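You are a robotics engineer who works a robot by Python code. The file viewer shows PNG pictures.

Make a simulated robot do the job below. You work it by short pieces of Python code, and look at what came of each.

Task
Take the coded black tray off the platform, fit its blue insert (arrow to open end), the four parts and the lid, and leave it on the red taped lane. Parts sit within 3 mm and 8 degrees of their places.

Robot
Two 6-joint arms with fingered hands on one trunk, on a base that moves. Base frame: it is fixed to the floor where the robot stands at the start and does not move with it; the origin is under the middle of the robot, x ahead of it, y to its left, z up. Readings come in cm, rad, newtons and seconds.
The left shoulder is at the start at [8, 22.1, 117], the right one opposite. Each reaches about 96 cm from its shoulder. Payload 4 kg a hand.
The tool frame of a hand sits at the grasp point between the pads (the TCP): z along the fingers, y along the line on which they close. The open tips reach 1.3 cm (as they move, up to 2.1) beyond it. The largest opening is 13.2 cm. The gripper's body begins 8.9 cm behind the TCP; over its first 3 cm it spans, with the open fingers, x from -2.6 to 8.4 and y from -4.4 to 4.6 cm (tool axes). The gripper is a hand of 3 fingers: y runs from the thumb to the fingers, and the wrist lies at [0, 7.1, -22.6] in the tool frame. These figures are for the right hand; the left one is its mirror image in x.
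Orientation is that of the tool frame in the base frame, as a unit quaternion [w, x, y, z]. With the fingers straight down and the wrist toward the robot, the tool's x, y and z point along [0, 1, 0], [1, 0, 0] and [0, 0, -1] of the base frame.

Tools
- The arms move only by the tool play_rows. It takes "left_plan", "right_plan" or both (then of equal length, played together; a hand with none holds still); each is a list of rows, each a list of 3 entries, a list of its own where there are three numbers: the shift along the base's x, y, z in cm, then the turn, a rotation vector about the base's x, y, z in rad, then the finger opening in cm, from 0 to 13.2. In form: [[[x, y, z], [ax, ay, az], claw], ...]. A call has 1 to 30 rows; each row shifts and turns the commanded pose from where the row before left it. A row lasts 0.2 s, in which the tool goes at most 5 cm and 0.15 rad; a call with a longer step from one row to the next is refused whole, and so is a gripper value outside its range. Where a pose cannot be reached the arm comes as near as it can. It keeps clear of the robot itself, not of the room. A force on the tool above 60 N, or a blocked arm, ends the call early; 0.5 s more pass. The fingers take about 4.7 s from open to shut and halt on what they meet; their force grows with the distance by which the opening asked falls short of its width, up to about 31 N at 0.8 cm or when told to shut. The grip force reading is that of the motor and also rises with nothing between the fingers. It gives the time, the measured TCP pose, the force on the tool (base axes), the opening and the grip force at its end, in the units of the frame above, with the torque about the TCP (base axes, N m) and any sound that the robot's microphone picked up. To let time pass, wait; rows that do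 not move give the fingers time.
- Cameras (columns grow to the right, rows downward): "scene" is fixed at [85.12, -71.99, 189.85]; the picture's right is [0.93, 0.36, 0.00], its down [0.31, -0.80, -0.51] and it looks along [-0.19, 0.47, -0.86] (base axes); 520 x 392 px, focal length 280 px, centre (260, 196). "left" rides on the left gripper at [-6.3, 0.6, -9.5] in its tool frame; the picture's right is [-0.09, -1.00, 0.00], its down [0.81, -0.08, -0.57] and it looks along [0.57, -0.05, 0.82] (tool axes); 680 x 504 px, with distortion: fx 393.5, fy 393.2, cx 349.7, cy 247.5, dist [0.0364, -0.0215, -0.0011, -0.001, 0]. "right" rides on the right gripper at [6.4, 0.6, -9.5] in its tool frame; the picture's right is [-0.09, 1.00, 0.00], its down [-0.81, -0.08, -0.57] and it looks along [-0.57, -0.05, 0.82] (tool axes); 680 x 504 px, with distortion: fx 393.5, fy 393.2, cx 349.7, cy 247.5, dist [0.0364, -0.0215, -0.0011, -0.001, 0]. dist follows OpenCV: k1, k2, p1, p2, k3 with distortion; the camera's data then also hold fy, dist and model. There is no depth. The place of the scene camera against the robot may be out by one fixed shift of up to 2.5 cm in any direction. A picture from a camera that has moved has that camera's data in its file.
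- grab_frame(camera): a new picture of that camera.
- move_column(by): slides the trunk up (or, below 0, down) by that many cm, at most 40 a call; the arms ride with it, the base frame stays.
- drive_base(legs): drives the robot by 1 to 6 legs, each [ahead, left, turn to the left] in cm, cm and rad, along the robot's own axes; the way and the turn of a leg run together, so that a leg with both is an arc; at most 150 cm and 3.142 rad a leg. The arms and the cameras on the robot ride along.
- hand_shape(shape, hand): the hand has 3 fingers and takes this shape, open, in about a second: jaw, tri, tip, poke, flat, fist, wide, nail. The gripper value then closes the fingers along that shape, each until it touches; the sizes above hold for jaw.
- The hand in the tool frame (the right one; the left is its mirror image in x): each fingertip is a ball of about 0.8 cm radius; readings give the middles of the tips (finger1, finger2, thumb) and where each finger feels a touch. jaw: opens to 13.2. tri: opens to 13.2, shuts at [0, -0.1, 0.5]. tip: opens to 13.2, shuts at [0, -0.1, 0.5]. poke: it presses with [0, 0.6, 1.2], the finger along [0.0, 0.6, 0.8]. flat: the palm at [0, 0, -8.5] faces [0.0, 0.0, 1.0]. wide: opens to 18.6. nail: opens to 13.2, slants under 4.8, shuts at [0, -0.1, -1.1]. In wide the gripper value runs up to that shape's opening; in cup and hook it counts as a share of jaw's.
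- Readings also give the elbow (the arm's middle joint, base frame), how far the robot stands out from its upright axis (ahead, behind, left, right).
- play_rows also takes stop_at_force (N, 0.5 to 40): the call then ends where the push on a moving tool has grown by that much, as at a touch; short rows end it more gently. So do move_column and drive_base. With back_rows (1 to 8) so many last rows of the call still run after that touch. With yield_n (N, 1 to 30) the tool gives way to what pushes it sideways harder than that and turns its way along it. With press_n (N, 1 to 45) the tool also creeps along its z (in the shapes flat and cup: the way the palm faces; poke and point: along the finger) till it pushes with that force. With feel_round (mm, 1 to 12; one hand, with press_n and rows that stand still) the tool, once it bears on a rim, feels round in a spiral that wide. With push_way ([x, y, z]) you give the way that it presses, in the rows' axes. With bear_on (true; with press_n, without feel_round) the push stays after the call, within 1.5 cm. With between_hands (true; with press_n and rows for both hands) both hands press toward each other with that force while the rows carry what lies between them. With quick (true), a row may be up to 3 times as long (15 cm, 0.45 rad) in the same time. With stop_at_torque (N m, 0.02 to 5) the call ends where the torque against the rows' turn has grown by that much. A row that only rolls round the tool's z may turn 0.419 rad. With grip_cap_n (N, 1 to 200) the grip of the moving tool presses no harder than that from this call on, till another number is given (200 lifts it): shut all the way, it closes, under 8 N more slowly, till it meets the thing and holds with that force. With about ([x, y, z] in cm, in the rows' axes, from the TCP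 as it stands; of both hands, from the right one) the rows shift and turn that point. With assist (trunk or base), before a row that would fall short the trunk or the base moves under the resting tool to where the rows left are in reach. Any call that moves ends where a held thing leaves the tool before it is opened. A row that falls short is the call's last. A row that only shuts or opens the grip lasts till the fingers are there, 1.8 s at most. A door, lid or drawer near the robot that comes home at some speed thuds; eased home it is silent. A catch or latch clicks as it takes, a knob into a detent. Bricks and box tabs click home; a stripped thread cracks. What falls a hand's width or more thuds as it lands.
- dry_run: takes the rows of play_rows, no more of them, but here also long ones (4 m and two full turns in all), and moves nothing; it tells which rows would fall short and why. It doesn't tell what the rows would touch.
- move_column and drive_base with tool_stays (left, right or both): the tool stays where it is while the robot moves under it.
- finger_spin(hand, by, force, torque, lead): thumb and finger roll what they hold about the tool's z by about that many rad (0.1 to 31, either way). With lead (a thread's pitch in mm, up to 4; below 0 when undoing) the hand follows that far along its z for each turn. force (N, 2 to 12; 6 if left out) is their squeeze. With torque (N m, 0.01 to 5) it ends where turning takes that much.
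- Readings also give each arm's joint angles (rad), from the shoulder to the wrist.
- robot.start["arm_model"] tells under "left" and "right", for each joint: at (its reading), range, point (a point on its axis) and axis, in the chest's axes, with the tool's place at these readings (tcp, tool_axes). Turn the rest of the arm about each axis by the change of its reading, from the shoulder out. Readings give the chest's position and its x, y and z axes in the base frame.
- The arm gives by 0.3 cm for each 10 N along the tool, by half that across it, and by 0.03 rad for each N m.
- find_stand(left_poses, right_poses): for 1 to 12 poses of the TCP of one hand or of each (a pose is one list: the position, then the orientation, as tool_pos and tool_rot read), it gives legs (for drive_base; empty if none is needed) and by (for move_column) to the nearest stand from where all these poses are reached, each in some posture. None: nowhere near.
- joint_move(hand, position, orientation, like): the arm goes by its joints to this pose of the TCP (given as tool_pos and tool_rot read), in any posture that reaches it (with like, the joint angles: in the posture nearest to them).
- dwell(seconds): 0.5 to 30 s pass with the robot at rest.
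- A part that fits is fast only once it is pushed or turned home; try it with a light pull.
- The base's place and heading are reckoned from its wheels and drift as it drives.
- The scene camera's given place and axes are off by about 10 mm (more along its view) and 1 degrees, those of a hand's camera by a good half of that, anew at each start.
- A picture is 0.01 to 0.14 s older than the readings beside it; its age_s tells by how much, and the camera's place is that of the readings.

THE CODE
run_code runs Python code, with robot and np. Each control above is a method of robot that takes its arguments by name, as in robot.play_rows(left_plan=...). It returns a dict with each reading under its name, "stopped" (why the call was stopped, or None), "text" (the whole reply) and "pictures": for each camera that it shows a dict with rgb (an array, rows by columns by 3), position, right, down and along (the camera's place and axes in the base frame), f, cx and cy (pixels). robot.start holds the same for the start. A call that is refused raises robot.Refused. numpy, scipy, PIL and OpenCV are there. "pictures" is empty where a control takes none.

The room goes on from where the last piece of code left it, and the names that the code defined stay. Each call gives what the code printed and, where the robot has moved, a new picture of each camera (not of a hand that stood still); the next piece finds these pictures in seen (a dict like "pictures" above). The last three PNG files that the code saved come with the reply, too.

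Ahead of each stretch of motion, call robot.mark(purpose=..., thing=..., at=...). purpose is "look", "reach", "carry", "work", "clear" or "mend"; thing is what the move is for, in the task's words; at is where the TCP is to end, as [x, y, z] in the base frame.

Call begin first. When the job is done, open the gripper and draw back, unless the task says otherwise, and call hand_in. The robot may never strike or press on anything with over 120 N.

Request:
begin()

```text
The code runs in /workdir/runs/start0.
time_s: 0.0
left_tool_pos: [57.39, 40.03, 63.95]
left_tool_rot: [0.104, 0.686, 0.685, 0.223]
left_force: [0.1, -0.3, -0.1]
left_moment: [-0.03, 0.02, -0.02]
left_opening: 13.17
left_grasp_force: 0.1
left_shape: jaw
left_fingertips: [[-1.18, 7.43, 0.48], [1.18, 7.37, 0.46], [-0.01, -7.52, 0.37]]
left_joint angles: [0.3, 0.264, 0.0, 1.574, -0.236, -2.002, -0.323]
left_elbow: [20.51, 26.04, 81.63]
right_tool_pos: [26.81, -20.95, 124.17]
right_tool_rot: [0.0, 0.707, 0.708, 0.0]
right_force: [0.7, -0.6, -0.6]
right_moment: [0.02, 0.03, -0.01]
right_opening: 13.18
right_grasp_force: 0.0
right_shape: jaw
right_fingertips: [[1.16, 7.38, 0.51], [-1.12, 7.42, 0.5], [0.04, -7.43, 0.38]]
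right_joint angles: [-0.04, 1.41, 0.0, 2.206, -0.028, 1.974, 0.019]
right_elbow: [45.74, -20.43, 114.85]
trunk travel left (down, up): [-42.2, 41.8]
robot x, y, heading: [-0.07, 0.22, -0.001]
stands out: [65.4, 29.0, 42.4, 29.5]
chest position: [0.39, -0.07, 116.95]
chest axes: [[1.0, 0.0, -0.0028], [0.0, 1.0, -0.0004], [0.0028, 0.0004, 1.0]]
at 0 s; pictures: scene, right, left
```

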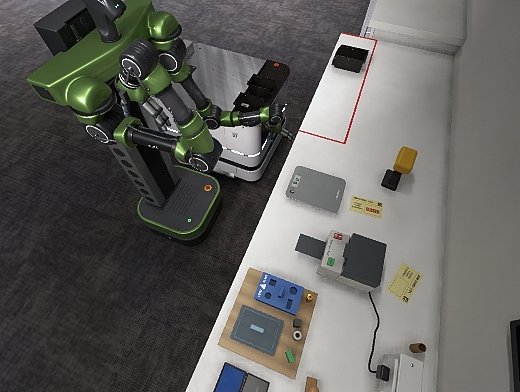

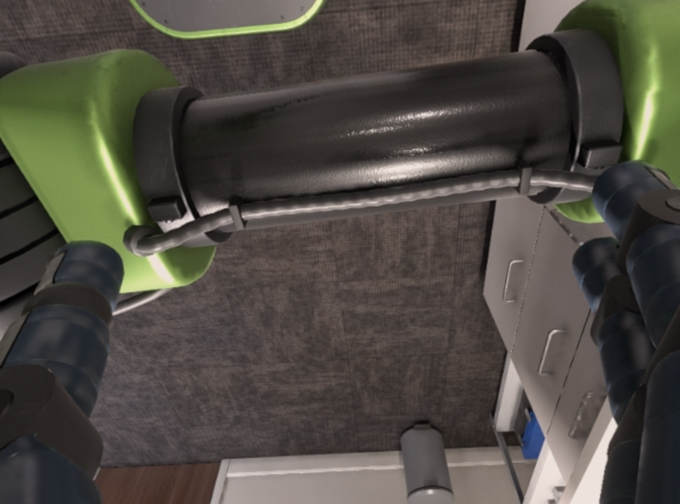

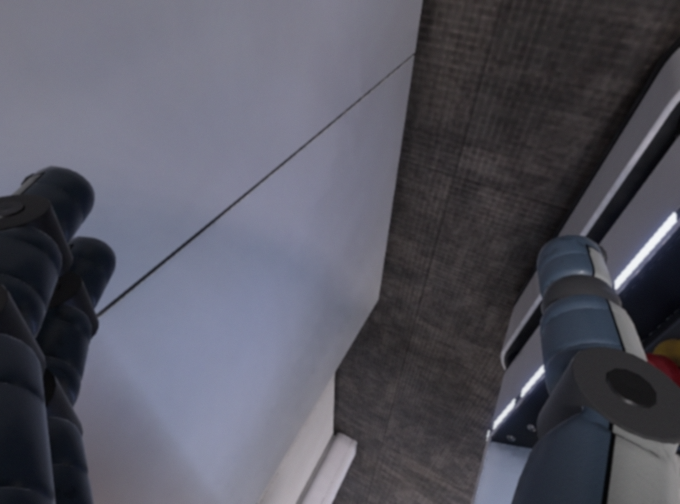

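```python
from PIL import Image
import cv2, os
S=robot.start
print(S.keys())
print(S['arm_model'])
for k,p in S['pictures'].items():
    print(k,{a:b for a,b in p.items() if a!='rgb'})
sc=S['pictures']['scene']
def crop(p,x0,y0,x1,y1,s,name):
    im=Image.fromarray(p['rgb'] if isinstance(p,dict) else p).crop((x0,y0,x1,y1)).resize((int((x1-x0)*s),int((y1-y0)*s)),Image.LANCZOS); im.save(name)
crop(sc,0,0,520,392,3,'a.png')
crop(sc,170,20,390,190,6,'b.png')
crop(sc,200,240,350,392,7,'c.png')
```

```text
dict_keys(['stopped', 'text', 'time_s', 'left_tool_pos', 'left_tool_rot', 'left_force', 'left_moment', 'left_opening', 'left_grasp_force', 'left_shape', 'left_fingertips', 'left_joint angles', 'left_elbow', 'right_tool_pos', 'right_tool_rot', 'right_force', 'right_moment', 'right_opening', 'right_grasp_force', 'right_shape', 'right_fingertips', 'right_joint angles', 'right_elbow', 'trunk travel left (down, up)', 'robot x, y, heading', 'stands out', 'chest position', 'chest axes', 'pictures', 'arm_model'])
{'left': {'at': [0.29985, 0.26302, 0.0, 1.57341, -0.23492, -2.00242, -0.32219], 'range': [[-1.8675, 1.8675], [-1.15192, 2.16421], [0.0, 0.0], [0.03491, 2.56563], [-2.86234, 2.86234], [-2.00713, 2.00713], [-3.00197, 3.00197]], 'point': [[7.64, 22.03, 10.41], [7.67, 22.04, 0.04], [10.5, 22.9, -10.81], [20.58, 26.01, -35.14], [31.63, 29.43, -35.9], [53.05, 36.05, -29.73], [51.48, 37.12, -36.47]], 'axis': [[-0.0028, -0.0004, 1.0], [0.2954, -0.9554, 0.0004], [0.0, 0.0, 0.0], [0.2954, -0.9554, 0.0004], [-0.9211, -0.285, -0.2652], [0.3463, -0.911, -0.224], [0.2239, -0.1516, 0.9627]], 'slides': [False, False, False, False, False, False, False], 'tcp': [57.01, 40.05, -52.7], 'tool_axes': [[-0.0401, 0.9856, 0.1645], [0.8899, -0.0397, 0.4545], [0.4544, 0.1646, -0.8754]]}, 'right': {'at':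 [-0.03944, 1.4097, 0.0, 2.2054, -0.02793, 1.97362, 0.0192], 'range': [[-1.8675, 1.8675], [-1.15192, 2.16421], [0.0, 0.0], [0.03491, 2.56563], [-2.86234, 2.86234], [-2.00713, 2.00713], [-3.00197, 3.00197]], 'point': [[7.64, -22.13, 10.39], [7.67, -22.13, 0.03], [18.77, -21.69, -1.75], [45.27, -20.65, -2.14], [43.63, -20.72, 9.33], [32.97, -21.14, 30.0], [28.51, -21.14, 24.61]], 'axis': [[0.0028, 0.0004, -1.0], [0.0394, -0.9992, -0.0003], [0.0, 0.0, 0.0], [0.0394, -0.9992, -0.0003], [-0.4581, -0.0183, 0.8887], [0.0146, -0.9998, -0.0131], [-0.638, 0.0008, -0.77]], 'slides': [False, False, False, False, False, False, False], 'tcp': [26.04, -21.12, 7.39], 'tool_axes': [[0.0002, 1.0, 0.0008], [1.0, -0.0002, 0.0062], [0.0062, 0.0008, -1.0]]}}
scene {'position': array([ 85.12, -71.99, 189.85]), 'right': array([0.9311, 0.3647, 0.    ]), 'down': array([ 0.3142, -0.8022, -0.5076]), 'along': array([-0.1851,  0.4727, -0.8616]), 'f': 280.2, 'cx': 260.0, 'cy': 196.0, 'age_s': 0.066}
right {'position': array([ 27.24, -14.68, 133.64]), 'right': array([ 9.959e-01, -9.090e-02,  5.000e-04]), 'down': array([-0.0746, -0.8151,  0.5745]), 'along': array([-0.0518, -0.5723, -0.8184]), 'f': 393.5, 'cx': 349.7, 'cy': 247.5, 'fy': 393.2, 'dist': array([ 0.0364, -0.0215, -0.0011, -0.001 ,  0.    ]), 'model': 'radial', 'age_s': 0.096}
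left {'position': array([53.95, 32.38, 71.38]), 'right': array([-0.8851, -0.0507, -0.4626]), 'down': array([-0.3567,  0.7122,  0.6046]), 'along': array([ 0.2988,  0.7001, -0.6484]), 'f': 393.5, 'cx': 349.7, 'cy': 247.5, 'fy': 393.2, 'dist': array([ 0.0364, -0.0215, -0.0011, -0.001 ,  0.    ]), 'model': 'radial', 'age_s': 0.074}
at 0 s; pictures: a.png, b.png, c.png
```

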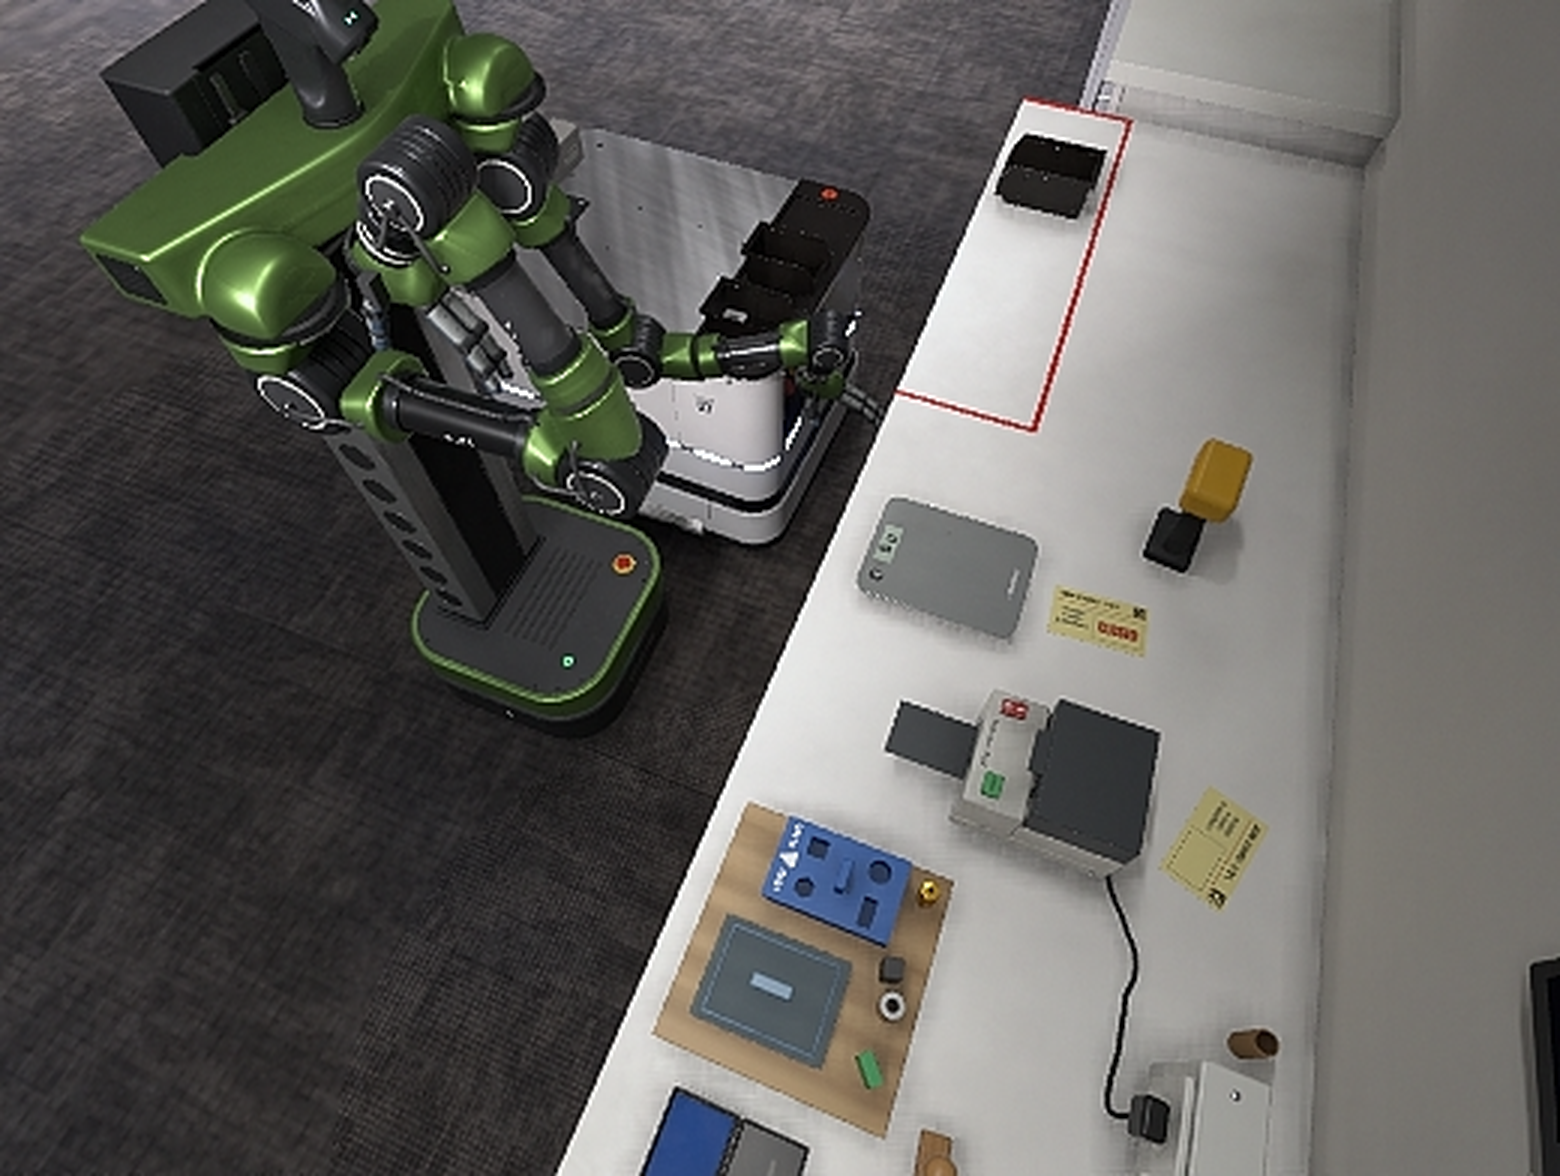

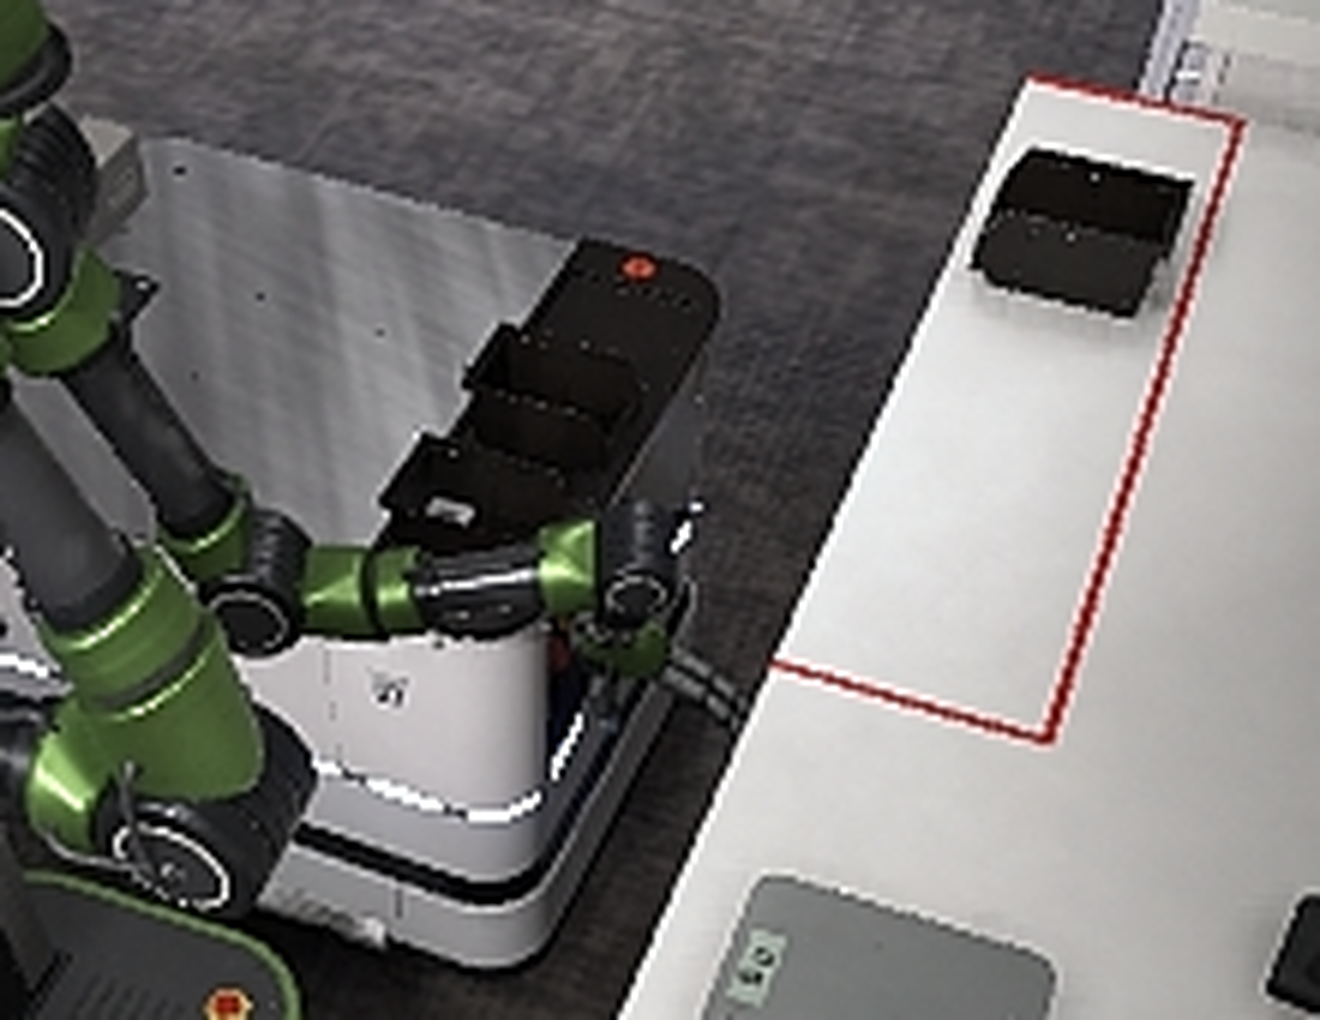

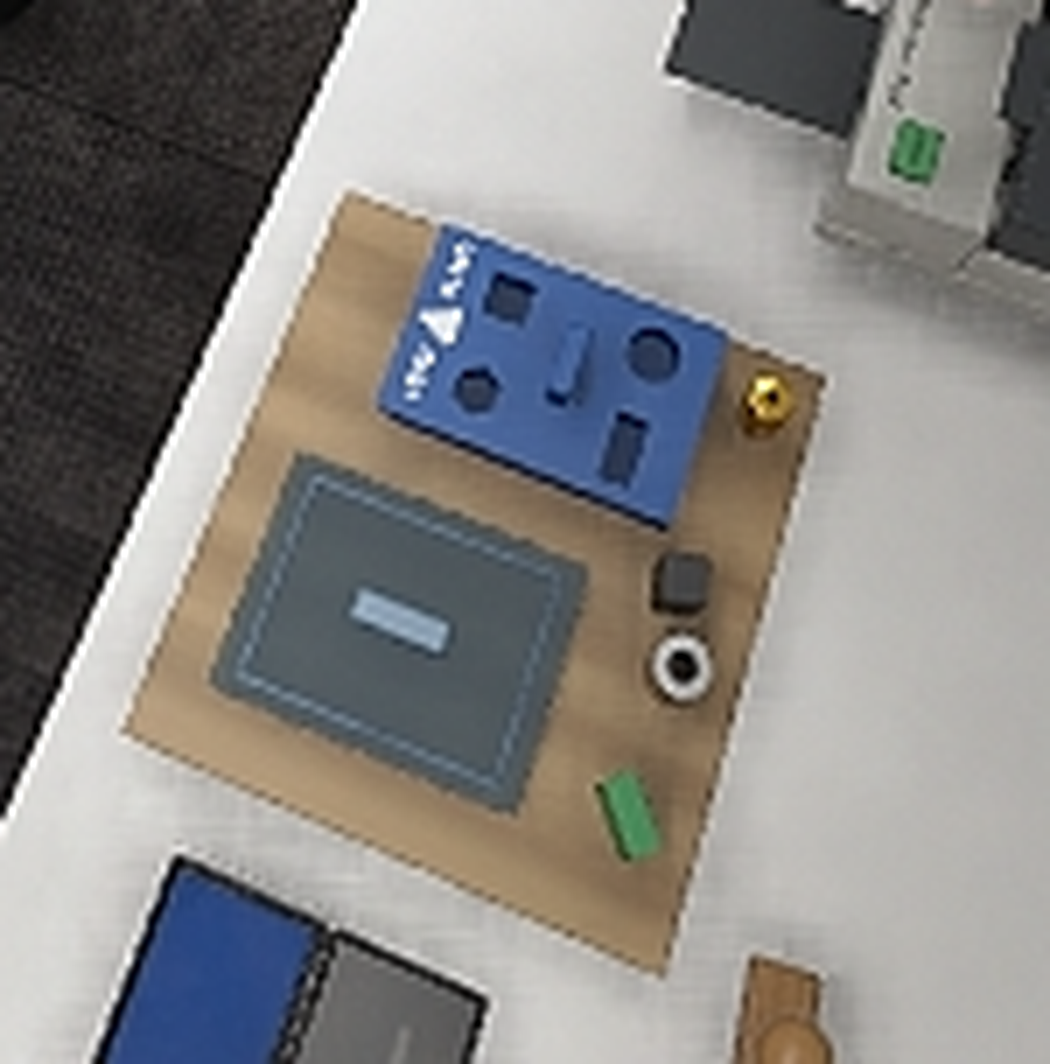

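```python
from scipy.spatial.transform import Rotation as Rot
np.set_printoptions(precision=3,suppress=True,linewidth=160)
def Kd(p):
    K=np.array([[p['f'],0,p['cx']],[0,p.get('fy',p['f']),p['cy']],[0,0,1.]]); d=np.array(p.get('dist',np.zeros(5)),float)
    return K,d
def Rc(p): return np.array([p['right'],p['down'],p['along']],float).T
def ray(p,u,v):
    K,d=Kd(p); n=cv2.undistortPoints(np.array([[[u,v]]],float),K,d)[0,0]
    r=Rc(p)@np.array([n[0],n[1],1.]); return np.array(p['position'],float),r/np.linalg.norm(r)
def onz(p,u,v,z):
    o,r=ray(p,u,v); return o+r*(z-o[2])/r[2]
def onx(p,u,v,x):
    o,r=ray(p,u,v); return o+r*(x-o[0])/r[0]
def proj(p,X):
    X=np.atleast_2d(np.array(X,float)); K,d=Kd(p); c=(X-p['position'])@Rc(p)
    return cv2.projectPoints(c,np.zeros(3),np.zeros(3),K,d)[0][:,0]
def tri(*obs):
    A=np.zeros((3,3));b=np.zeros(3)
    for p,u,v in obs:
        o,r=ray(p,u,v); M=np.eye(3)-np.outer(r,r); A+=M;b+=M@o
    X=np.linalg.solve(A,b); return X,[float(np.linalg.norm(proj(p,X)[0]-[u,v])) for p,u,v in obs]
r0=S['pictures']['right']; l0=S['pictures']['left']
for z in [70,75,80,85,90]:
    print(z,'edge',onz(sc,896/3,394/3,z),onz(sc,558/3,1174/3,z),onz(sc,1024/3,99/3,z))
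print('floor left cam',onz(l0,422,0,0),onz(l0,380,297,0),onz(l0,335,370,0))
print('floor right cam',onz(r0,484,290,0),onz(r0,520,50,0),onz(r0,511,352,0))
print('platform floor',onz(sc,765/3,545/3,3),onz(sc,640/3,515/3,3))
def gam(p,g=0.5):
    a=p['rgb'] if isinstance(p,dict) else p
    return (255*(a/255.)**g).astype(np.uint8)
ims=[robot.grab_frame(camera='scene')['pictures']['scene']['rgb'].astype(float) for i in range(6)]
print([np.abs(i-ims[0]).mean() for i in ims])
av=np.mean(ims,0)
crop(gam(av,0.45),215,55,305,135,12,'a.png')
crop(gam(av,0.45),320,30,385,85,16,'b.png')
crop(r0,440,0,680,504,2.5,'c.png')
```

```text
70 edge [64.332 42.018 70.   ] [ 64.219 -90.02   70.   ] [ 64.463 149.212  70.   ]
75 edge [65.199 37.262 75.   ] [ 65.091 -89.267  75.   ] [ 65.325 139.984  75.   ]
80 edge [66.067 32.506 80.   ] [ 65.963 -88.515  80.   ] [ 66.186 130.755  80.   ]
85 edge [66.934 27.749 85.   ] [ 66.835 -87.763  85.   ] [ 67.048 121.527  85.   ]
90 edge [67.801 22.993 90.   ] [ 67.707 -87.011  90.   ] [ 67.91  112.299  90.   ]
floor left cam [77.101 48.383  0.   ] [ 75.761 124.651   0.   ] [ 89.507 181.054   0.   ]
floor right cam [  76.549 -136.814    0.   ] [ 77.101 -39.757   0.   ] [  94.334 -180.138    0.   ]
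platform floor [36.422 41.427  3.   ] [ 1.135 38.089  3.   ]
[np.float64(0.0), np.float64(0.7947949372056515), np.float64(0.7950107927786499), np.float64(0.7951890371533229), np.float64(0.7961358581894297), np.float64(0.7963664311878598)]
at 0 s; pictures: a.png, b.png, c.png
```

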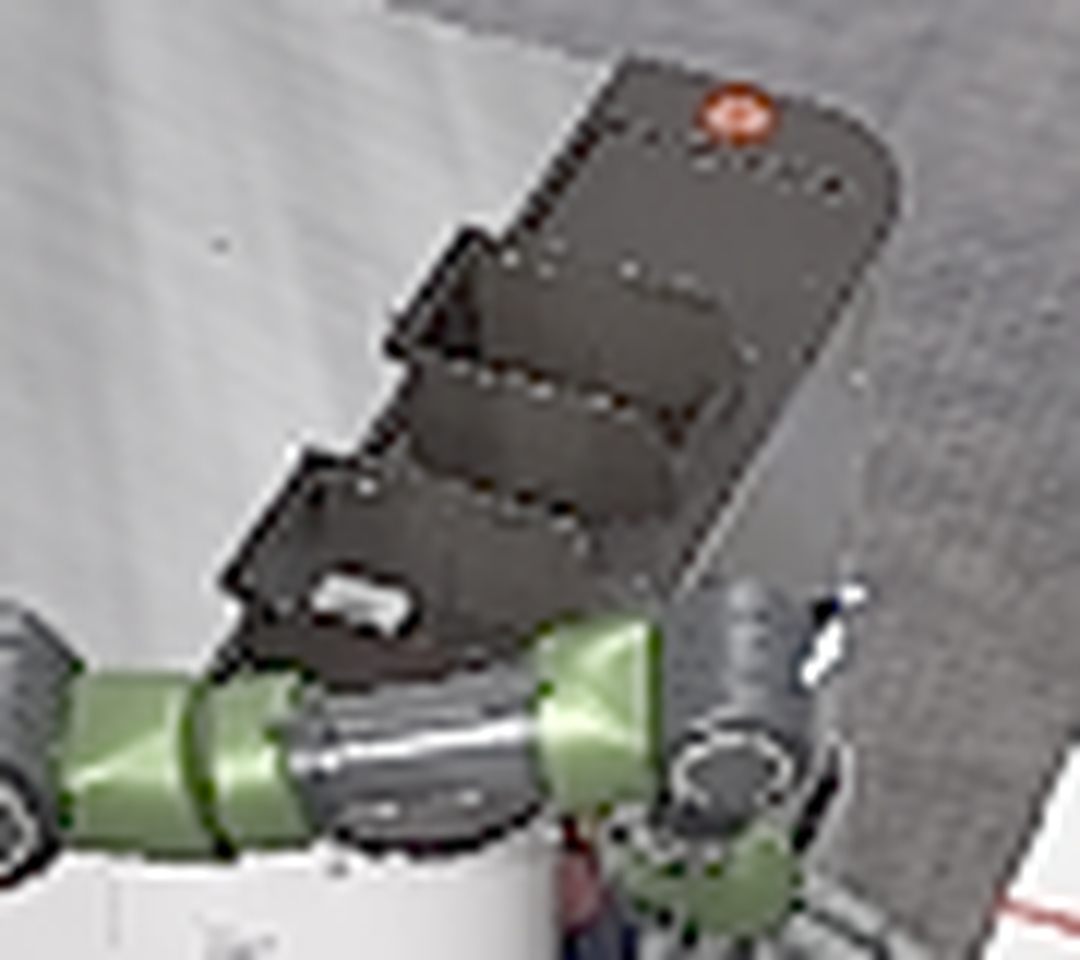

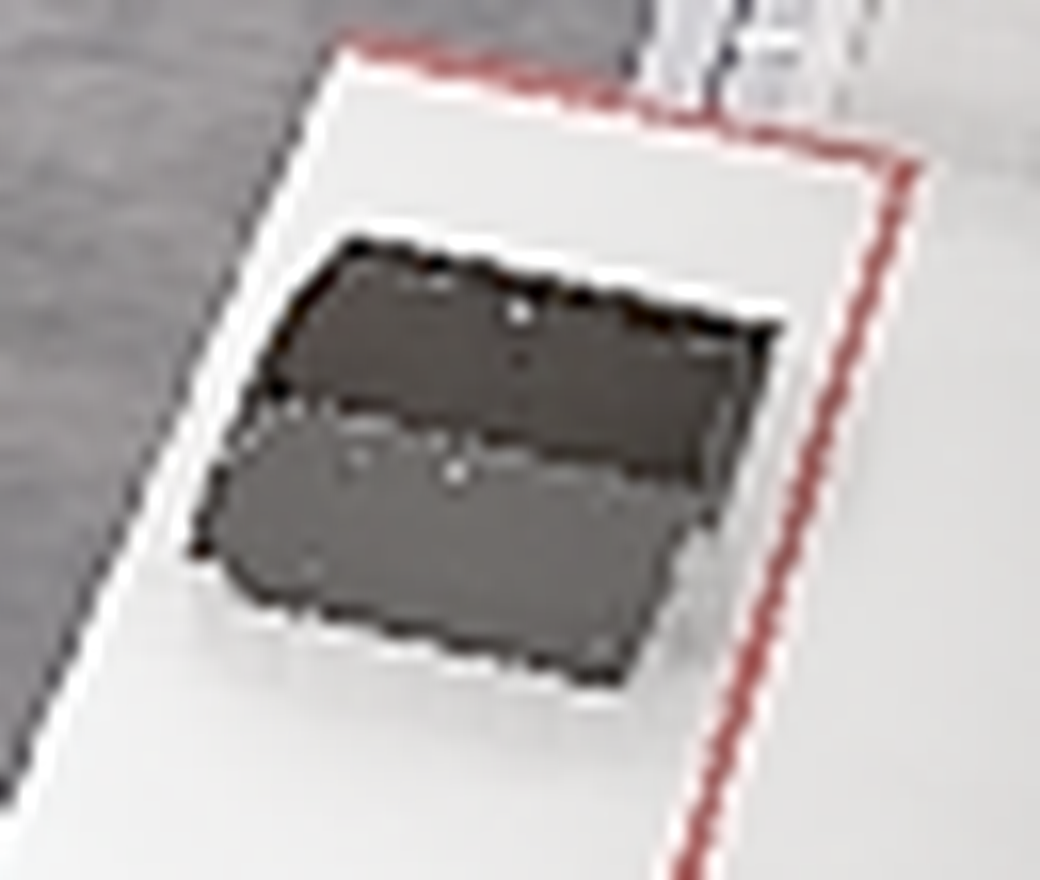

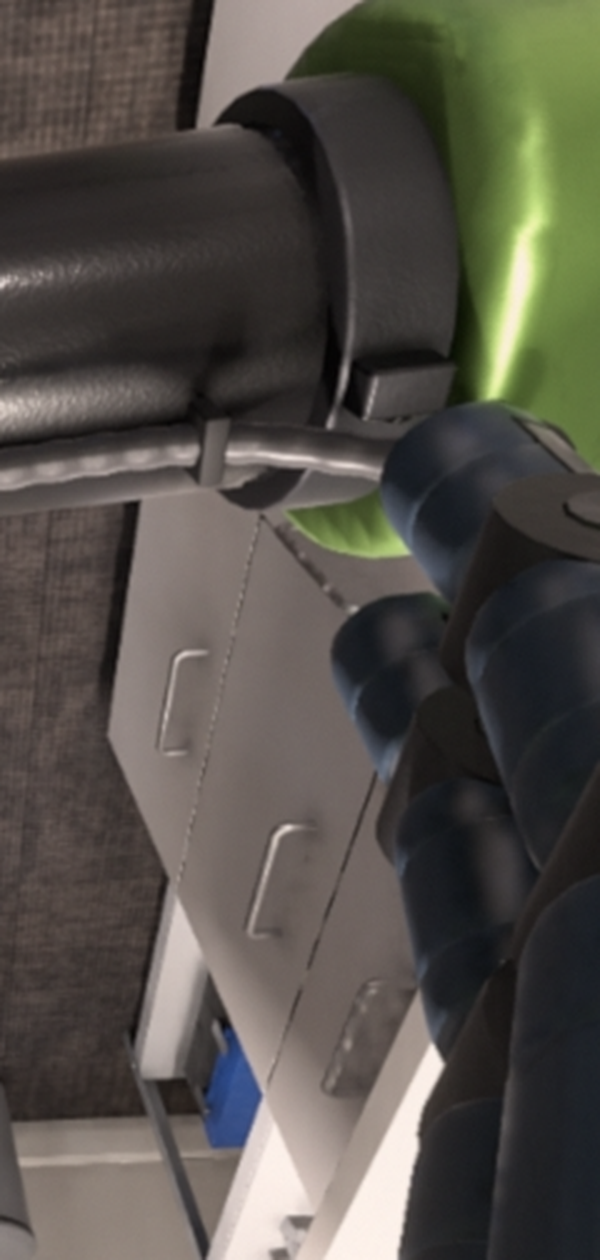

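```python
for x in [65,66,67,68]:
    print(x,onx(r0,440+425/2.5,1020/2.5,x),onx(r0,440+337/2.5,1255/2.5,x))
def A(u,v): return (215+u/12-0.5,55+v/12-0.5)
for z in [70,75,78,80]:
    print('z',z)
    for n,uv in dict(c_backnear=(225,585),c_backfar=(305,455),c_frontfar=(575,522),lab=(362,603),o_backnear=(388,348),o_backfar=(468,230),o_frontfar=(720,295),o_frontnear=(660,415),o_botnear=(410,455),o_botfr=(640,525),estop=(737,117),plcorner=(625,60),ple=(680,590),plnear=(480,850)).items():
        print('  ',n,onz(sc,*A(*uv),z))
def B(u,v): return (320+u/16-0.5,30+v/16-0.5)
for z in [85,90,93]:
    print('z',z)
    for n,uv in dict(bot_front=(250,600),bot_back=(620,685),top_backnear=(715,510),top_backfar=(782,322),top_frontfar=(350,238),top_frontnear=(275,392),lip=(190,555),lane=(910,165)).items():
        print('  ',n,onz(sc,*B(*uv),z))
```

```text
65 [ 65.    -78.381  94.806] [  65.    -107.931   96.968]
66 [ 66.    -80.068  93.778] [  66.    -110.401   95.997]
67 [ 67.    -81.755  92.749] [  67.    -112.871   95.026]
68 [ 68.    -83.442  91.721] [  68.    -115.34    94.055]
z 70
   c_backnear [19.803 49.561 70.   ]
   c_backfar [19.68  60.159 70.   ]
   c_frontfar [34.844 60.536 70.   ]
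   lab [26.877 50.905 70.   ]
   o_backnear [20.439 69.696 70.   ]
   o_backfar [20.722 80.537 70.   ]
   o_frontfar [35.686 80.414 70.   ]
   o_frontnear [36.057 69.976 70.   ]
   o_botnear [24.851 62.185 70.   ]
   o_botfr [38.078 61.557 70.   ]
   estop [31.259 95.514 70.   ]
   plcorner [23.415 98.143 70.   ]
   ple [41.703 57.742 70.   ]
   plnear [38.947 37.122 70.   ]
z 75
   c_backnear [22.528 44.49  75.   ]
   c_backfar [22.41  54.646 75.   ]
   c_frontfar [36.941 55.007 75.   ]
   lab [29.307 45.778 75.   ]
   o_backnear [23.137 63.785 75.   ]
   o_backfar [23.409 74.173 75.   ]
   o_frontfar [37.748 74.056 75.   ]
   o_frontnear [38.104 64.053 75.   ]
   o_botnear [27.365 56.587 75.   ]
   o_botfr [40.04  55.986 75.   ]
   estop [33.506 88.526 75.   ]
   plcorner [25.989 91.046 75.   ]
   ple [43.514 52.329 75.   ]
   plnear [40.873 32.57  75.   ]
z 78
   c_backnear [24.163 41.448 78.   ]
   c_backfar [24.048 51.338 78.   ]
   c_frontfar [38.2   51.689 78.   ]
   lab [30.765 42.702 78.   ]
   o_backnear [24.756 60.238 78.   ]
   o_backfar [25.021 70.355 78.   ]
   o_frontfar [38.986 70.241 78.   ]
   o_frontnear [39.332 60.499 78.   ]
   o_botnear [28.874 53.228 78.   ]
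   o_botfr [41.218 52.643 78.   ]
   estop [34.854 84.333 78.   ]
   plcorner [27.533 86.787 78.   ]
   ple [44.601 49.082 78.   ]
   plnear [42.029 29.839 78.   ]
z 80
   c_backnear [25.253 39.419 80.   ]
   c_backfar [25.14  49.133 80.   ]
   c_frontfar [39.039 49.478 80.   ]
   lab [31.737 40.651 80.   ]
   o_backnear [25.836 57.874 80.   ]
   o_backfar [26.095 67.81  80.   ]
   o_frontfar [39.81  67.698 80.   ]
   o_frontnear [40.151 58.13  80.   ]
   o_botnear [29.879 50.989 80.   ]
   o_botfr [42.003 50.414 80.   ]
   estop [35.753 81.538 80.   ]
   plcorner [28.563 83.948 80.   ]
   ple [45.325 46.917 80.   ]
   plnear [42.8   28.018 80.   ]
z 85
   bot_front [71.742 84.941 85.   ]
   bot_back [85.562 85.021 85.   ]
   top_backnear [86.843 96.684 85.   ]
   top_backfar [ 87.035 109.575  85.   ]
   top_frontfar [ 69.986 108.925  85.   ]
   top_frontnear [69.593 97.866 85.   ]
   lip [69.004 86.759 85.   ]
   lane [ 89.917 122.13   85.   ]
z 90
   bot_front [72.38  77.457 90.   ]
   bot_back [85.541 77.533 90.   ]
   top_backnear [86.761 88.64  90.   ]
   top_backfar [ 86.943 100.917  90.   ]
   top_frontfar [ 70.708 100.297  90.   ]
   top_frontnear [70.333 89.766 90.   ]
   lip [69.773 79.188 90.   ]
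   lane [ 89.688 112.873  90.   ]
z 93
   bot_front [72.763 72.967 93.   ]
   bot_back [85.528 73.041 93.   ]
   top_backnear [86.712 83.814 93.   ]
   top_backfar [86.889 95.722 93.   ]
   top_frontfar [71.141 95.121 93.   ]
   top_frontnear [70.778 84.906 93.   ]
   lip [70.234 74.646 93.   ]
   lane [ 89.551 107.319  93.   ]
at 0 s; pictures: none, as the robot has not moved
```

```python
def ortho(p,x0,x1,y0,y1,z,s,name=None,grid=10,img=None,g=1):
    # picture: up = +x, left = +y
    xs=x1-(np.arange(int((x1-x0)*s))+.5)/s; ys=y1-(np.arange(int((y1-y0)*s))+.5)/s
    X,Y=np.meshgrid(xs,ys,indexing='ij'); P=np.stack([X,Y,np.full_like(X,z)],-1).reshape(-1,3)
    c=(P-p['position'])@Rc(p); K,d=Kd(p); a=c[:,0]/c[:,2]; b=c[:,1]/c[:,2]; r2=a*a+b*b
    f=1+d[0]*r2+d[1]*r2*r2
    u=K[0,0]*(a*f+2*d[2]*a*b+d[3]*(r2+2*a*a))+K[0,2]; v=K[1,1]*(b*f+d[2]*(r2+2*b*b)+2*d[3]*a*b)+K[1,2]
    bad=(c[:,2]<0.1)|(r2>2.2); u[bad]=-10; v[bad]=-10
    src=p['rgb'] if img is None else img
    o=cv2.remap(gam(src,g),u.reshape(X.shape).astype(np.float32),v.reshape(X.shape).astype(np.float32),cv2.INTER_CUBIC)
    if name:
        o2=o.copy()
        for x in np.arange(np.ceil(x0/grid)*grid,x1,grid):
            r=int((x1-x)*s); cv2.line(o2,(0,r),(o.shape[1],r),(0,255,255),1)
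        for y in np.arange(np.ceil(y0/grid)*grid,y1,grid):
            r=int((y1-y)*s); cv2.line(o2,(r,0),(r,o.shape[0]),(0,255,255),1)
        o2=cv2.addWeighted(o,0.7,o2,0.3,0)
        for x in np.arange(np.ceil(x0/grid)*grid,x1,grid): cv2.putText(o2,'%g'%x,(2,int((x1-x)*s)-2),0,0.45,(255,0,255),1)
        for y in np.arange(np.ceil(y0/grid)*grid,y1,grid): cv2.putText(o2,'%g'%y,(int((y1-y)*s)+2,12),0,0.45,(255,0,255),1)
        Image.fromarray(o2).save(name)
    return o
ortho(sc,60,115,-100,110,92,7,'a.png',img=av)
ortho(sc,66,96,-86,-40,93,28,'b.png',grid=2,img=av)
AM=S['arm_model']
def fk_all(h,q):
    m=AM[h]; R=np.eye(3); t=np.zeros(3); pts=[];axs=[]
    for i in range(7):
        a=np.array(m['axis'][i],float); p=np.array(m['point'][i],float)
        pts.append(R@p+t); axs.append(R@a)
        if np.linalg.norm(a)<.5: continue
        Ri=cv2.Rodrigues(a/np.linalg.norm(a)*(q[i]-m['at'][i]))[0]
        t=t+R@(p-Ri@p); R=R@Ri
    return R@np.array(m['tcp'])+t, R@np.array(m['tool_axes']).T, np.array(pts), np.array(axs)
def Rq(q): return Rot.from_quat([q[1],q[2],q[3],q[0]]).as_matrix()
def qR(R):
    q=Rot.from_matrix(R).as_quat(); return [float(q[3]),float(q[0]),float(q[1]),float(q[2])]
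for h in ['left','right']:
    p,R,pts,axs=fk_all(h,S[h+'_joint angles']); C=np.array(S['chest axes']).T
    print(C@p+S['chest position'],S[h+'_tool_pos']); print(C@R-Rq(S[h+'_tool_rot'])); print('j7 in tool',R.T@axs[6],R.T@(pts[6]-p),R.T@(pts[5]-p))
    print(fk_all(h,np.zeros(7))[2])
```

```text
[57.31  40.004 64.152] [57.39, 40.03, 63.95]
[[-0.002 -0.003  0.005]
 [-0.    -0.     0.003]
 [ 0.002  0.005  0.003]]
j7 in tool [-0.     0.643 -0.766] [  0.004   2.572 -17.203] [ -0.005   7.075 -22.566]
[[  7.64   22.03   10.41 ]
 [  7.672  22.039   0.04 ]
 [  7.707  22.034 -11.206]
 [ 11.567  22.05  -37.442]
 [  7.797  22.058 -48.404]
 [  7.867  22.064 -71.657]
 [  7.888  22.076 -78.659]]
[ 26.451 -21.174 124.267] [26.81, -20.95, 124.17]
[[ 0.001  0.     0.005]
 [ 0.    -0.001  0.001]
 [ 0.001  0.005 -0.   ]]
j7 in tool [ 0.    -0.643  0.766] [ -0.006   2.577 -17.205] [ -0.001   7.07  -22.567]
[[  7.64  -22.13   10.39 ]
 [  7.67  -22.13    0.03 ]
 [  7.695 -22.124 -11.22 ]
 [ 11.563 -22.118 -37.46 ]
 [  7.793 -22.115 -48.417]
 [  7.862 -22.099 -71.677]
 [  7.886 -22.102 -78.673]]
at 0 s; pictures: a.png, b.png
```

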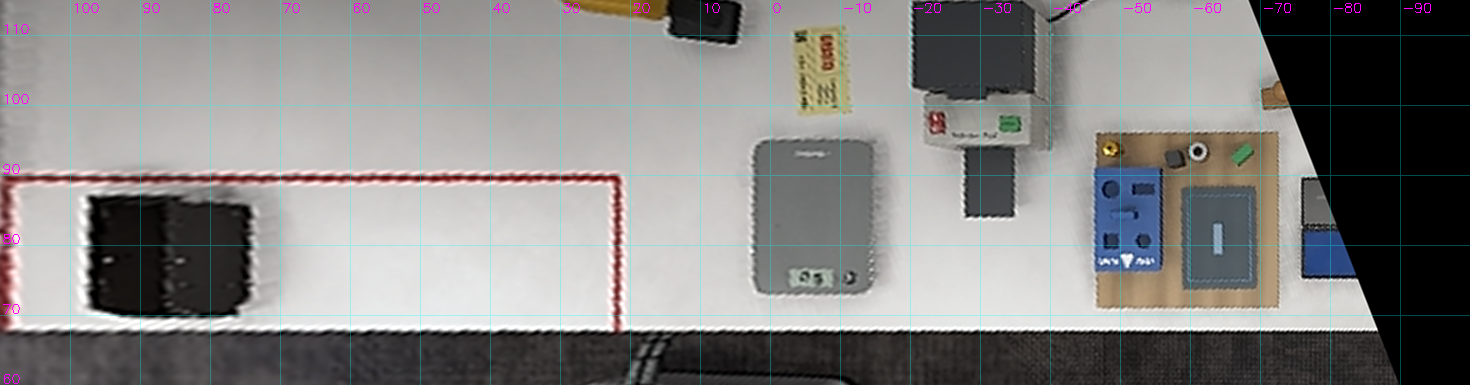

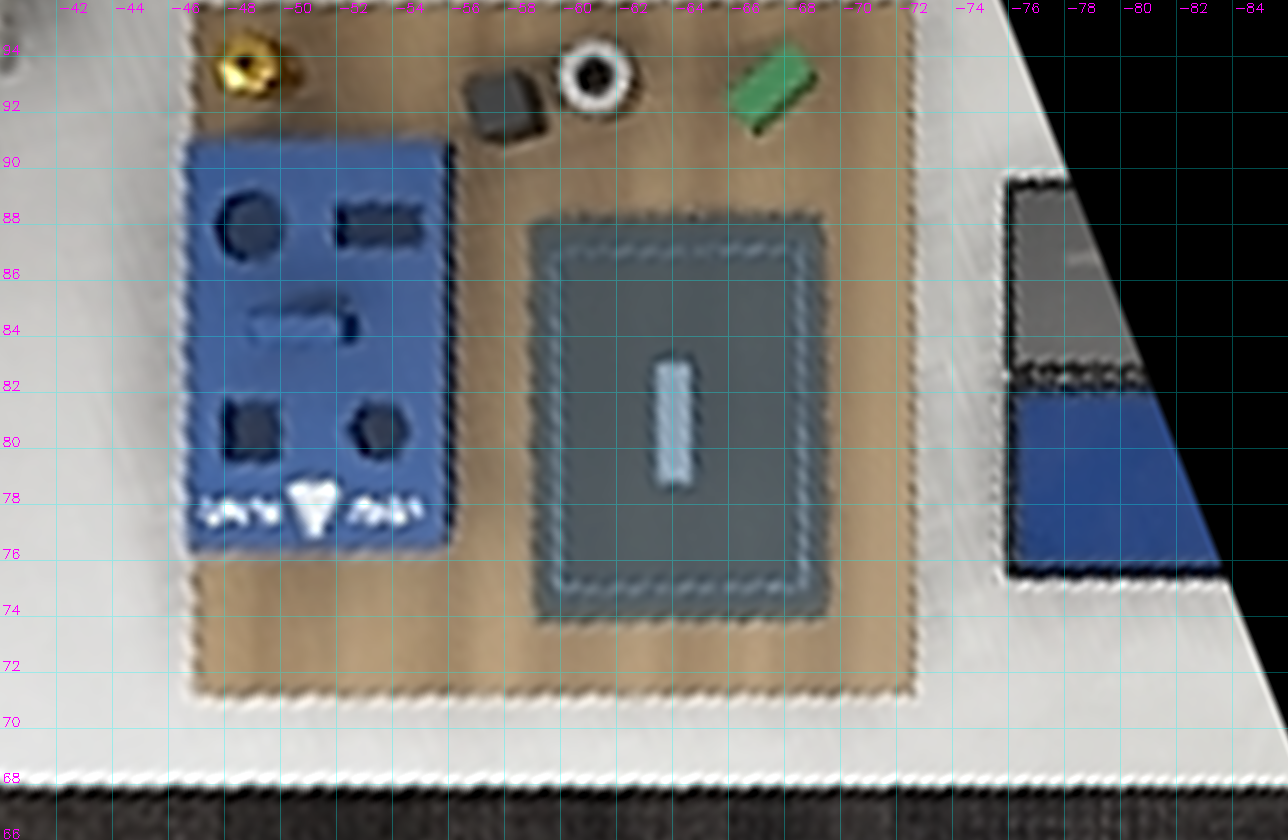

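```python
def Rdown(psi_deg):
    a=np.radians(psi_deg); y=np.array([np.cos(a),np.sin(a),0]); z=np.array([0,0,-1.]); return np.array([np.cross(y,z),y,z]).T
ACT=[0,1,3,4,5,6]
def ik(h,p,R,q0,chest,C=np.eye(3),lim=False,it=60):
    q=np.array(q0,float); pt=C.T@(np.array(p,float)-chest); Rt=C.T@R; rg=np.array(AM[h]['range'])
    for k in range(it):
        pp,RR,pts,axs=fk_all(h,q); e=np.r_[(pt-pp)/30,Rot.from_matrix(Rt@RR.T).as_rotvec()]
        if np.linalg.norm(e)<1e-4: break
        J=np.array([np.r_[np.cross(axs[i],pp-pts[i])/30,axs[i]] for i in ACT]).T
        dq=np.linalg.solve(J.T@J+1e-3*np.eye(6),J.T@e); dq*=min(1,0.4/np.abs(dq).max())
        q[ACT]+=dq
        if lim: q=np.clip(q,rg[:,0],rg[:,1])
    mar=min(np.minimum(q-rg[:,0],rg[:,1]-q)[ACT])
    return q,np.linalg.norm(e),mar,C@pts[3]+chest
def track(h,q0,wps,chest,n=8,pr=True):
    # wps: list of (name,p,R or psi); continuous IK
    q=np.array(q0,float); p0,R0,_,_=fk_all(h,q); p0=p0+chest; out=[]
    for name,p,R in wps:
        if np.isscalar(R): R=Rdown(R)
        rv=Rot.from_matrix(R@R0.T).as_rotvec(); mm=9; ez=999; w=9
        for t in np.linspace(0,1,n+1)[1:]:
            q,e,mar,el=ik(h,p0+t*(np.array(p)-p0),Rot.from_rotvec(rv*t).as_matrix()@R0,q,chest); mm=min(mm,mar if e<1e-2 else -9); ez=min(ez,el[2]); w=min(w,abs(q[5]))
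        if pr: print('%-10s'%name,q[ACT].round(2),'err %.3f mar %.2f pathmar %.2f minq6 %.2f'%(e,mar,mm,w),'elbow',el.round(0))
        p0=np.array(p,float);R0=R; out.append(q.copy())
    return out
for H in [142,150]:
    print('H',H)
    ch=np.array([0.4,0,H]); ql=S['left_joint angles']
    o=track('left',ql,[('up',(50,42,100),-45),('over',(32,46,92),-90),('grasp',(32,46,75),-90),('lift',(36,42,108),-90)],ch)
    for b in [(30,-12),(34,-15)]:
        print(' base',b); ch=np.array([b[0],b[1],H])
        track('left',o[-1],[('mid',(78,0,108),-135),('work',(75.5,-31,97),-180),('mid',(78,0,108),-135),('lane',(78,33,97),-90)],ch)
        track('right',S['right_joint angles'],[('a',(72,-45,H-15),-45),('b',(80,-50,115),-120),('insert',(84.5,-51,95),-180),('work',(75.5,-31,95),-90),('hex',(93.5,-49,94),-150),('cube',(92,-58,94),-165),('green',(93,-67,93),-136),('lid',(81,-64,95),-90),('lidwork',(75.5,-31,102),-180)],ch)
```

```text
H 142
up         [ 0.31  0.39  1.7  -0.84 -2.26 -1.59] err 0.000 mar -0.26 pathmar -0.26 minq6 2.07 elbow [ 25.  27. 109.]
over       [ 0.62 -0.2   2.17 -0.55 -1.53 -2.29] err 0.000 mar 0.39 pathmar -0.18 minq6 1.53 elbow [  5.  20. 105.]
grasp      [ 0.62 -0.22  1.69 -0.63 -1.11 -2.01] err 0.000 mar 0.87 pathmar 0.44 minq6 1.11 elbow [  5.  19. 105.]
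lift       [ 0.43  0.1   2.41 -0.72 -2.05 -2.5 ] err 0.000 mar -0.04 pathmar -0.04 minq6 1.22 elbow [ 15.  25. 105.]
 base (30, -12)
mid        [-0.4   0.26  2.18 -0.72 -2.02 -2.42] err 0.000 mar -0.01 pathmar -0.08 minq6 2.02 elbow [ 50.   5. 107.]
work       [-0.93  0.41  1.58 -0.54 -1.53 -2.32] err 0.000 mar 0.48 pathmar 0.03 minq6 1.53 elbow [ 49.  -5. 109.]
mid        [-0.4   0.26  2.18 -0.72 -2.02 -2.42] err 0.000 mar -0.01 pathmar -0.01 minq6 1.61 elbow [ 50.   5. 107.]
lane       [ 0.38  0.21  1.87 -0.65 -1.74 -2.17] err 0.000 mar 0.27 pathmar 0.01 minq6 1.74 elbow [ 49.  14. 106.]
a          [ 0.38  0.77  2.08 -0.63  2.7  -0.26] err 0.000 mar -0.69 pathmar -0.69 minq6 2.05 elbow [ 65. -45. 118.]
b          [ 0.52  0.52  2.01 -2.17  2.25 -0.82] err 0.000 mar -0.24 pathmar -0.70 minq6 2.25 elbow [ 57. -45. 112.]
insert     [ 0.4   0.19  1.84 -2.88  1.38 -0.37] err 0.000 mar -0.02 pathmar -0.15 minq6 1.38 elbow [ 48. -38. 106.]
work       [ 0.1   0.06  2.   -2.36  2.   -1.31] err 0.000 mar 0.00 pathmar 0.00 minq6 1.44 elbow [ 44. -35. 105.]
hex        [ 0.36  0.43  1.45 -2.62  1.42 -0.84] err 0.000 mar 0.24 pathmar 0.06 minq6 1.42 elbow [ 56. -41. 110.]
cube       [ 0.5   0.46  1.4  -2.67  1.35 -0.74] err 0.000 mar 0.19 pathmar 0.19 minq6 1.35 elbow [ 55. -44. 110.]
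green      [ 0.65  0.75  0.87 -2.45  1.52 -1.41] err 0.000 mar 0.41 pathmar 0.23 minq6 1.37 elbow [ 60. -51. 117.]
lid        [ 0.71  0.55  1.29 -2.48  2.22 -1.97] err 0.000 mar -0.22 pathmar -0.22 minq6 1.61 elbow [ 55. -49. 112.]
lidwork    [-0.1  -0.02  2.33 -3.21  1.61  0.08] err 0.000 mar -0.34 pathmar -0.34 minq6 1.59 elbow [ 41. -34. 104.]
 base (34, -15)
mid        [-0.37  0.16  2.33 -0.72 -2.04 -2.47] err 0.000 mar -0.03 pathmar -0.07 minq6 2.04 elbow [ 51.   4. 106.]
work       [-0.96  0.29  1.76 -0.55 -1.6  -2.33] err 0.000 mar 0.41 pathmar 0.00 minq6 1.60 elbow [ 50.  -5. 107.]
mid        [-0.37  0.16  2.33 -0.72 -2.04 -2.47] err 0.000 mar -0.03 pathmar -0.03 minq6 1.67 elbow [ 51.   4. 106.]
lane       [ 0.48  0.15  1.95 -0.61 -1.7  -2.26] err 0.000 mar 0.31 pathmar 0.00 minq6 1.70 elbow [ 50.  11. 106.]
a          [ 0.35  0.73  2.23 -0.55  2.6  -0.14] err 0.000 mar -0.59 pathmar -0.59 minq6 2.03 elbow [ 68. -47. 117.]
b          [ 0.5   0.44  2.18 -2.12  2.29 -0.72] err 0.000 mar -0.28 pathmar -0.62 minq6 2.29 elbow [ 59. -46. 110.]
insert     [ 0.37  0.07  1.99 -2.9   1.4  -0.33] err 0.000 mar -0.04 pathmar -0.19 minq6 1.40 elbow [ 48. -39. 105.]
work       [ 0.03 -0.05  2.12 -2.37  1.97 -1.25] err 0.000 mar 0.04 pathmar 0.04 minq6 1.45 elbow [ 44. -37. 104.]
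hex        [ 0.33  0.31  1.64 -2.64  1.46 -0.78] err 0.000 mar 0.23 pathmar 0.09 minq6 1.46 elbow [ 56. -42. 107.]
cube       [ 0.48  0.33  1.61 -2.69  1.4  -0.7 ] err 0.000 mar 0.18 pathmar 0.18 minq6 1.40 elbow [ 56. -44. 108.]
green      [ 0.65  0.57  1.19 -2.45  1.62 -1.33] err 0.000 mar 0.39 pathmar 0.22 minq6 1.43 elbow [ 61. -51. 113.]
lid        [ 0.71  0.41  1.51 -2.44  2.29 -1.91] err 0.000 mar -0.29 pathmar -0.29 minq6 1.71 elbow [ 56. -49. 109.]
lidwork    [-0.23 -0.11  2.42 -3.29  1.62  0.17] err 0.000 mar -0.42 pathmar -0.42 minq6 1.59 elbow [ 41. -37. 104.]
H 150
up         [ 0.31  0.32  1.56 -0.73 -2.11 -1.41] err 0.000 mar -0.10 pathmar -0.12 minq6 2.04 elbow [ 23.  27. 116.]
over       [ 0.62 -0.24  1.97 -0.57 -1.33 -2.16] err 0.000 mar 0.59 pathmar -0.03 minq6 1.33 elbow [  4.  19. 113.]
grasp      [ 0.62 -0.15  1.38 -0.72 -0.92 -1.83] err 0.000 mar 1.00 pathmar 0.65 minq6 0.92 elbow [  7.  21. 112.]
lift       [ 0.43 -0.06  2.3  -0.65 -1.84 -2.31] err 0.000 mar 0.17 pathmar 0.17 minq6 1.04 elbow [  9.  23. 112.]
 base (30, -12)
mid        [-0.4   0.13  2.08 -0.66 -1.84 -2.26] err 0.000 mar 0.17 pathmar 0.13 minq6 1.84 elbow [ 46.   7. 113.]
work       [-0.93  0.37  1.41 -0.55 -1.35 -2.21] err 0.000 mar 0.66 pathmar 0.21 minq6 1.35 elbow [ 48.  -4. 116.]
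mid        [-0.4   0.13  2.08 -0.66 -1.84 -2.26] err 0.000 mar 0.17 pathmar 0.17 minq6 1.43 elbow [ 46.   7. 113.]
lane       [ 0.38  0.15  1.7  -0.64 -1.56 -2.04] err 0.000 mar 0.45 pathmar 0.20 minq6 1.56 elbow [ 46.  13. 114.]
a          [ 0.38  0.77  2.08 -0.63  2.7  -0.26] err 0.000 mar -0.69 pathmar -0.69 minq6 2.05 elbow [ 65. -45. 126.]
b          [ 0.52  0.37  1.96 -2.28  2.13 -1.01] err 0.000 mar -0.12 pathmar -0.71 minq6 2.13 elbow [ 53. -43. 117.]
insert     [ 0.4   0.14  1.66 -2.86  1.16 -0.43] err 0.000 mar -0.00 pathmar -0.01 minq6 1.16 elbow [ 46. -38. 113.]
work       [ 0.1   0.    1.82 -2.42  1.83 -1.48] err 0.000 mar 0.17 pathmar 0.11 minq6 1.22 elbow [ 42. -35. 113.]
hex        [ 0.36  0.41  1.25 -2.59  1.23 -0.95] err 0.000 mar 0.27 pathmar 0.23 minq6 1.23 elbow [ 55. -41. 117.]
cube       [ 0.5   0.44  1.2  -2.64  1.15 -0.85] err 0.000 mar 0.22 pathmar 0.22 minq6 1.15 elbow [ 55. -43. 118.]
green      [ 0.65  0.86  0.43 -2.41  1.26 -1.63] err 0.000 mar 0.39 pathmar 0.27 minq6 1.17 elbow [ 62. -53. 129.]
lid        [ 0.71  0.54  1.07 -2.56  2.04 -2.12] err 0.000 mar -0.03 pathmar -0.03 minq6 1.39 elbow [ 55. -49. 120.]
lidwork    [-0.1  -0.14  2.18 -3.21  1.35  0.09] err 0.000 mar -0.35 pathmar -0.35 minq6 1.34 elbow [ 36. -34. 112.]
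 base (34, -15)
mid        [-0.37  0.01  2.22 -0.65 -1.84 -2.3 ] err 0.000 mar 0.17 pathmar 0.15 minq6 1.84 elbow [ 46.   6. 113.]
work       [-0.96  0.24  1.59 -0.56 -1.41 -2.21] err 0.000 mar 0.60 pathmar 0.20 minq6 1.41 elbow [ 49.  -3. 114.]
mid        [-0.37  0.01  2.22 -0.65 -1.84 -2.3 ] err 0.000 mar 0.17 pathmar 0.17 minq6 1.49 elbow [ 46.   6. 113.]
lane       [ 0.48  0.09  1.78 -0.61 -1.51 -2.13] err 0.000 mar 0.49 pathmar 0.21 minq6 1.51 elbow [ 48.  10. 113.]
a          [ 0.35  0.73  2.23 -0.55  2.6  -0.14] err 0.000 mar -0.59 pathmar -0.59 minq6 2.03 elbow [ 68. -47. 125.]
b          [ 0.5   0.27  2.13 -2.26  2.16 -0.95] err 0.000 mar -0.15 pathmar -0.64 minq6 2.16 elbow [ 54. -44. 115.]
insert     [ 0.37  0.01  1.81 -2.89  1.17 -0.39] err 0.000 mar -0.03 pathmar -0.03 minq6 1.17 elbow [ 46. -39. 113.]
work       [ 0.03 -0.11  1.94 -2.42  1.79 -1.42] err 0.000 mar 0.22 pathmar 0.08 minq6 1.23 elbow [ 41. -37. 112.]
hex        [ 0.33  0.27  1.45 -2.61  1.27 -0.89] err 0.000 mar 0.25 pathmar 0.25 minq6 1.27 elbow [ 55. -42. 115.]
cube       [ 0.48  0.3   1.42 -2.66  1.21 -0.8 ] err 0.000 mar 0.20 pathmar 0.20 minq6 1.21 elbow [ 55. -44. 115.]
green      [ 0.65  0.58  0.94 -2.45  1.44 -1.48] err 0.000 mar 0.41 pathmar 0.25 minq6 1.24 elbow [ 61. -51. 121.]
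lid        [ 0.71  0.38  1.32 -2.54  2.12 -2.07] err 0.000 mar -0.11 pathmar -0.11 minq6 1.53 elbow [ 55. -49. 117.]
lidwork    [-0.23 -0.23  2.26 -3.29  1.35  0.21] err 0.000 mar -0.43 pathmar -0.43 minq6 1.32 elbow [ 37. -38. 113.]
at 0 s; pictures: none, as the robot has not moved
```

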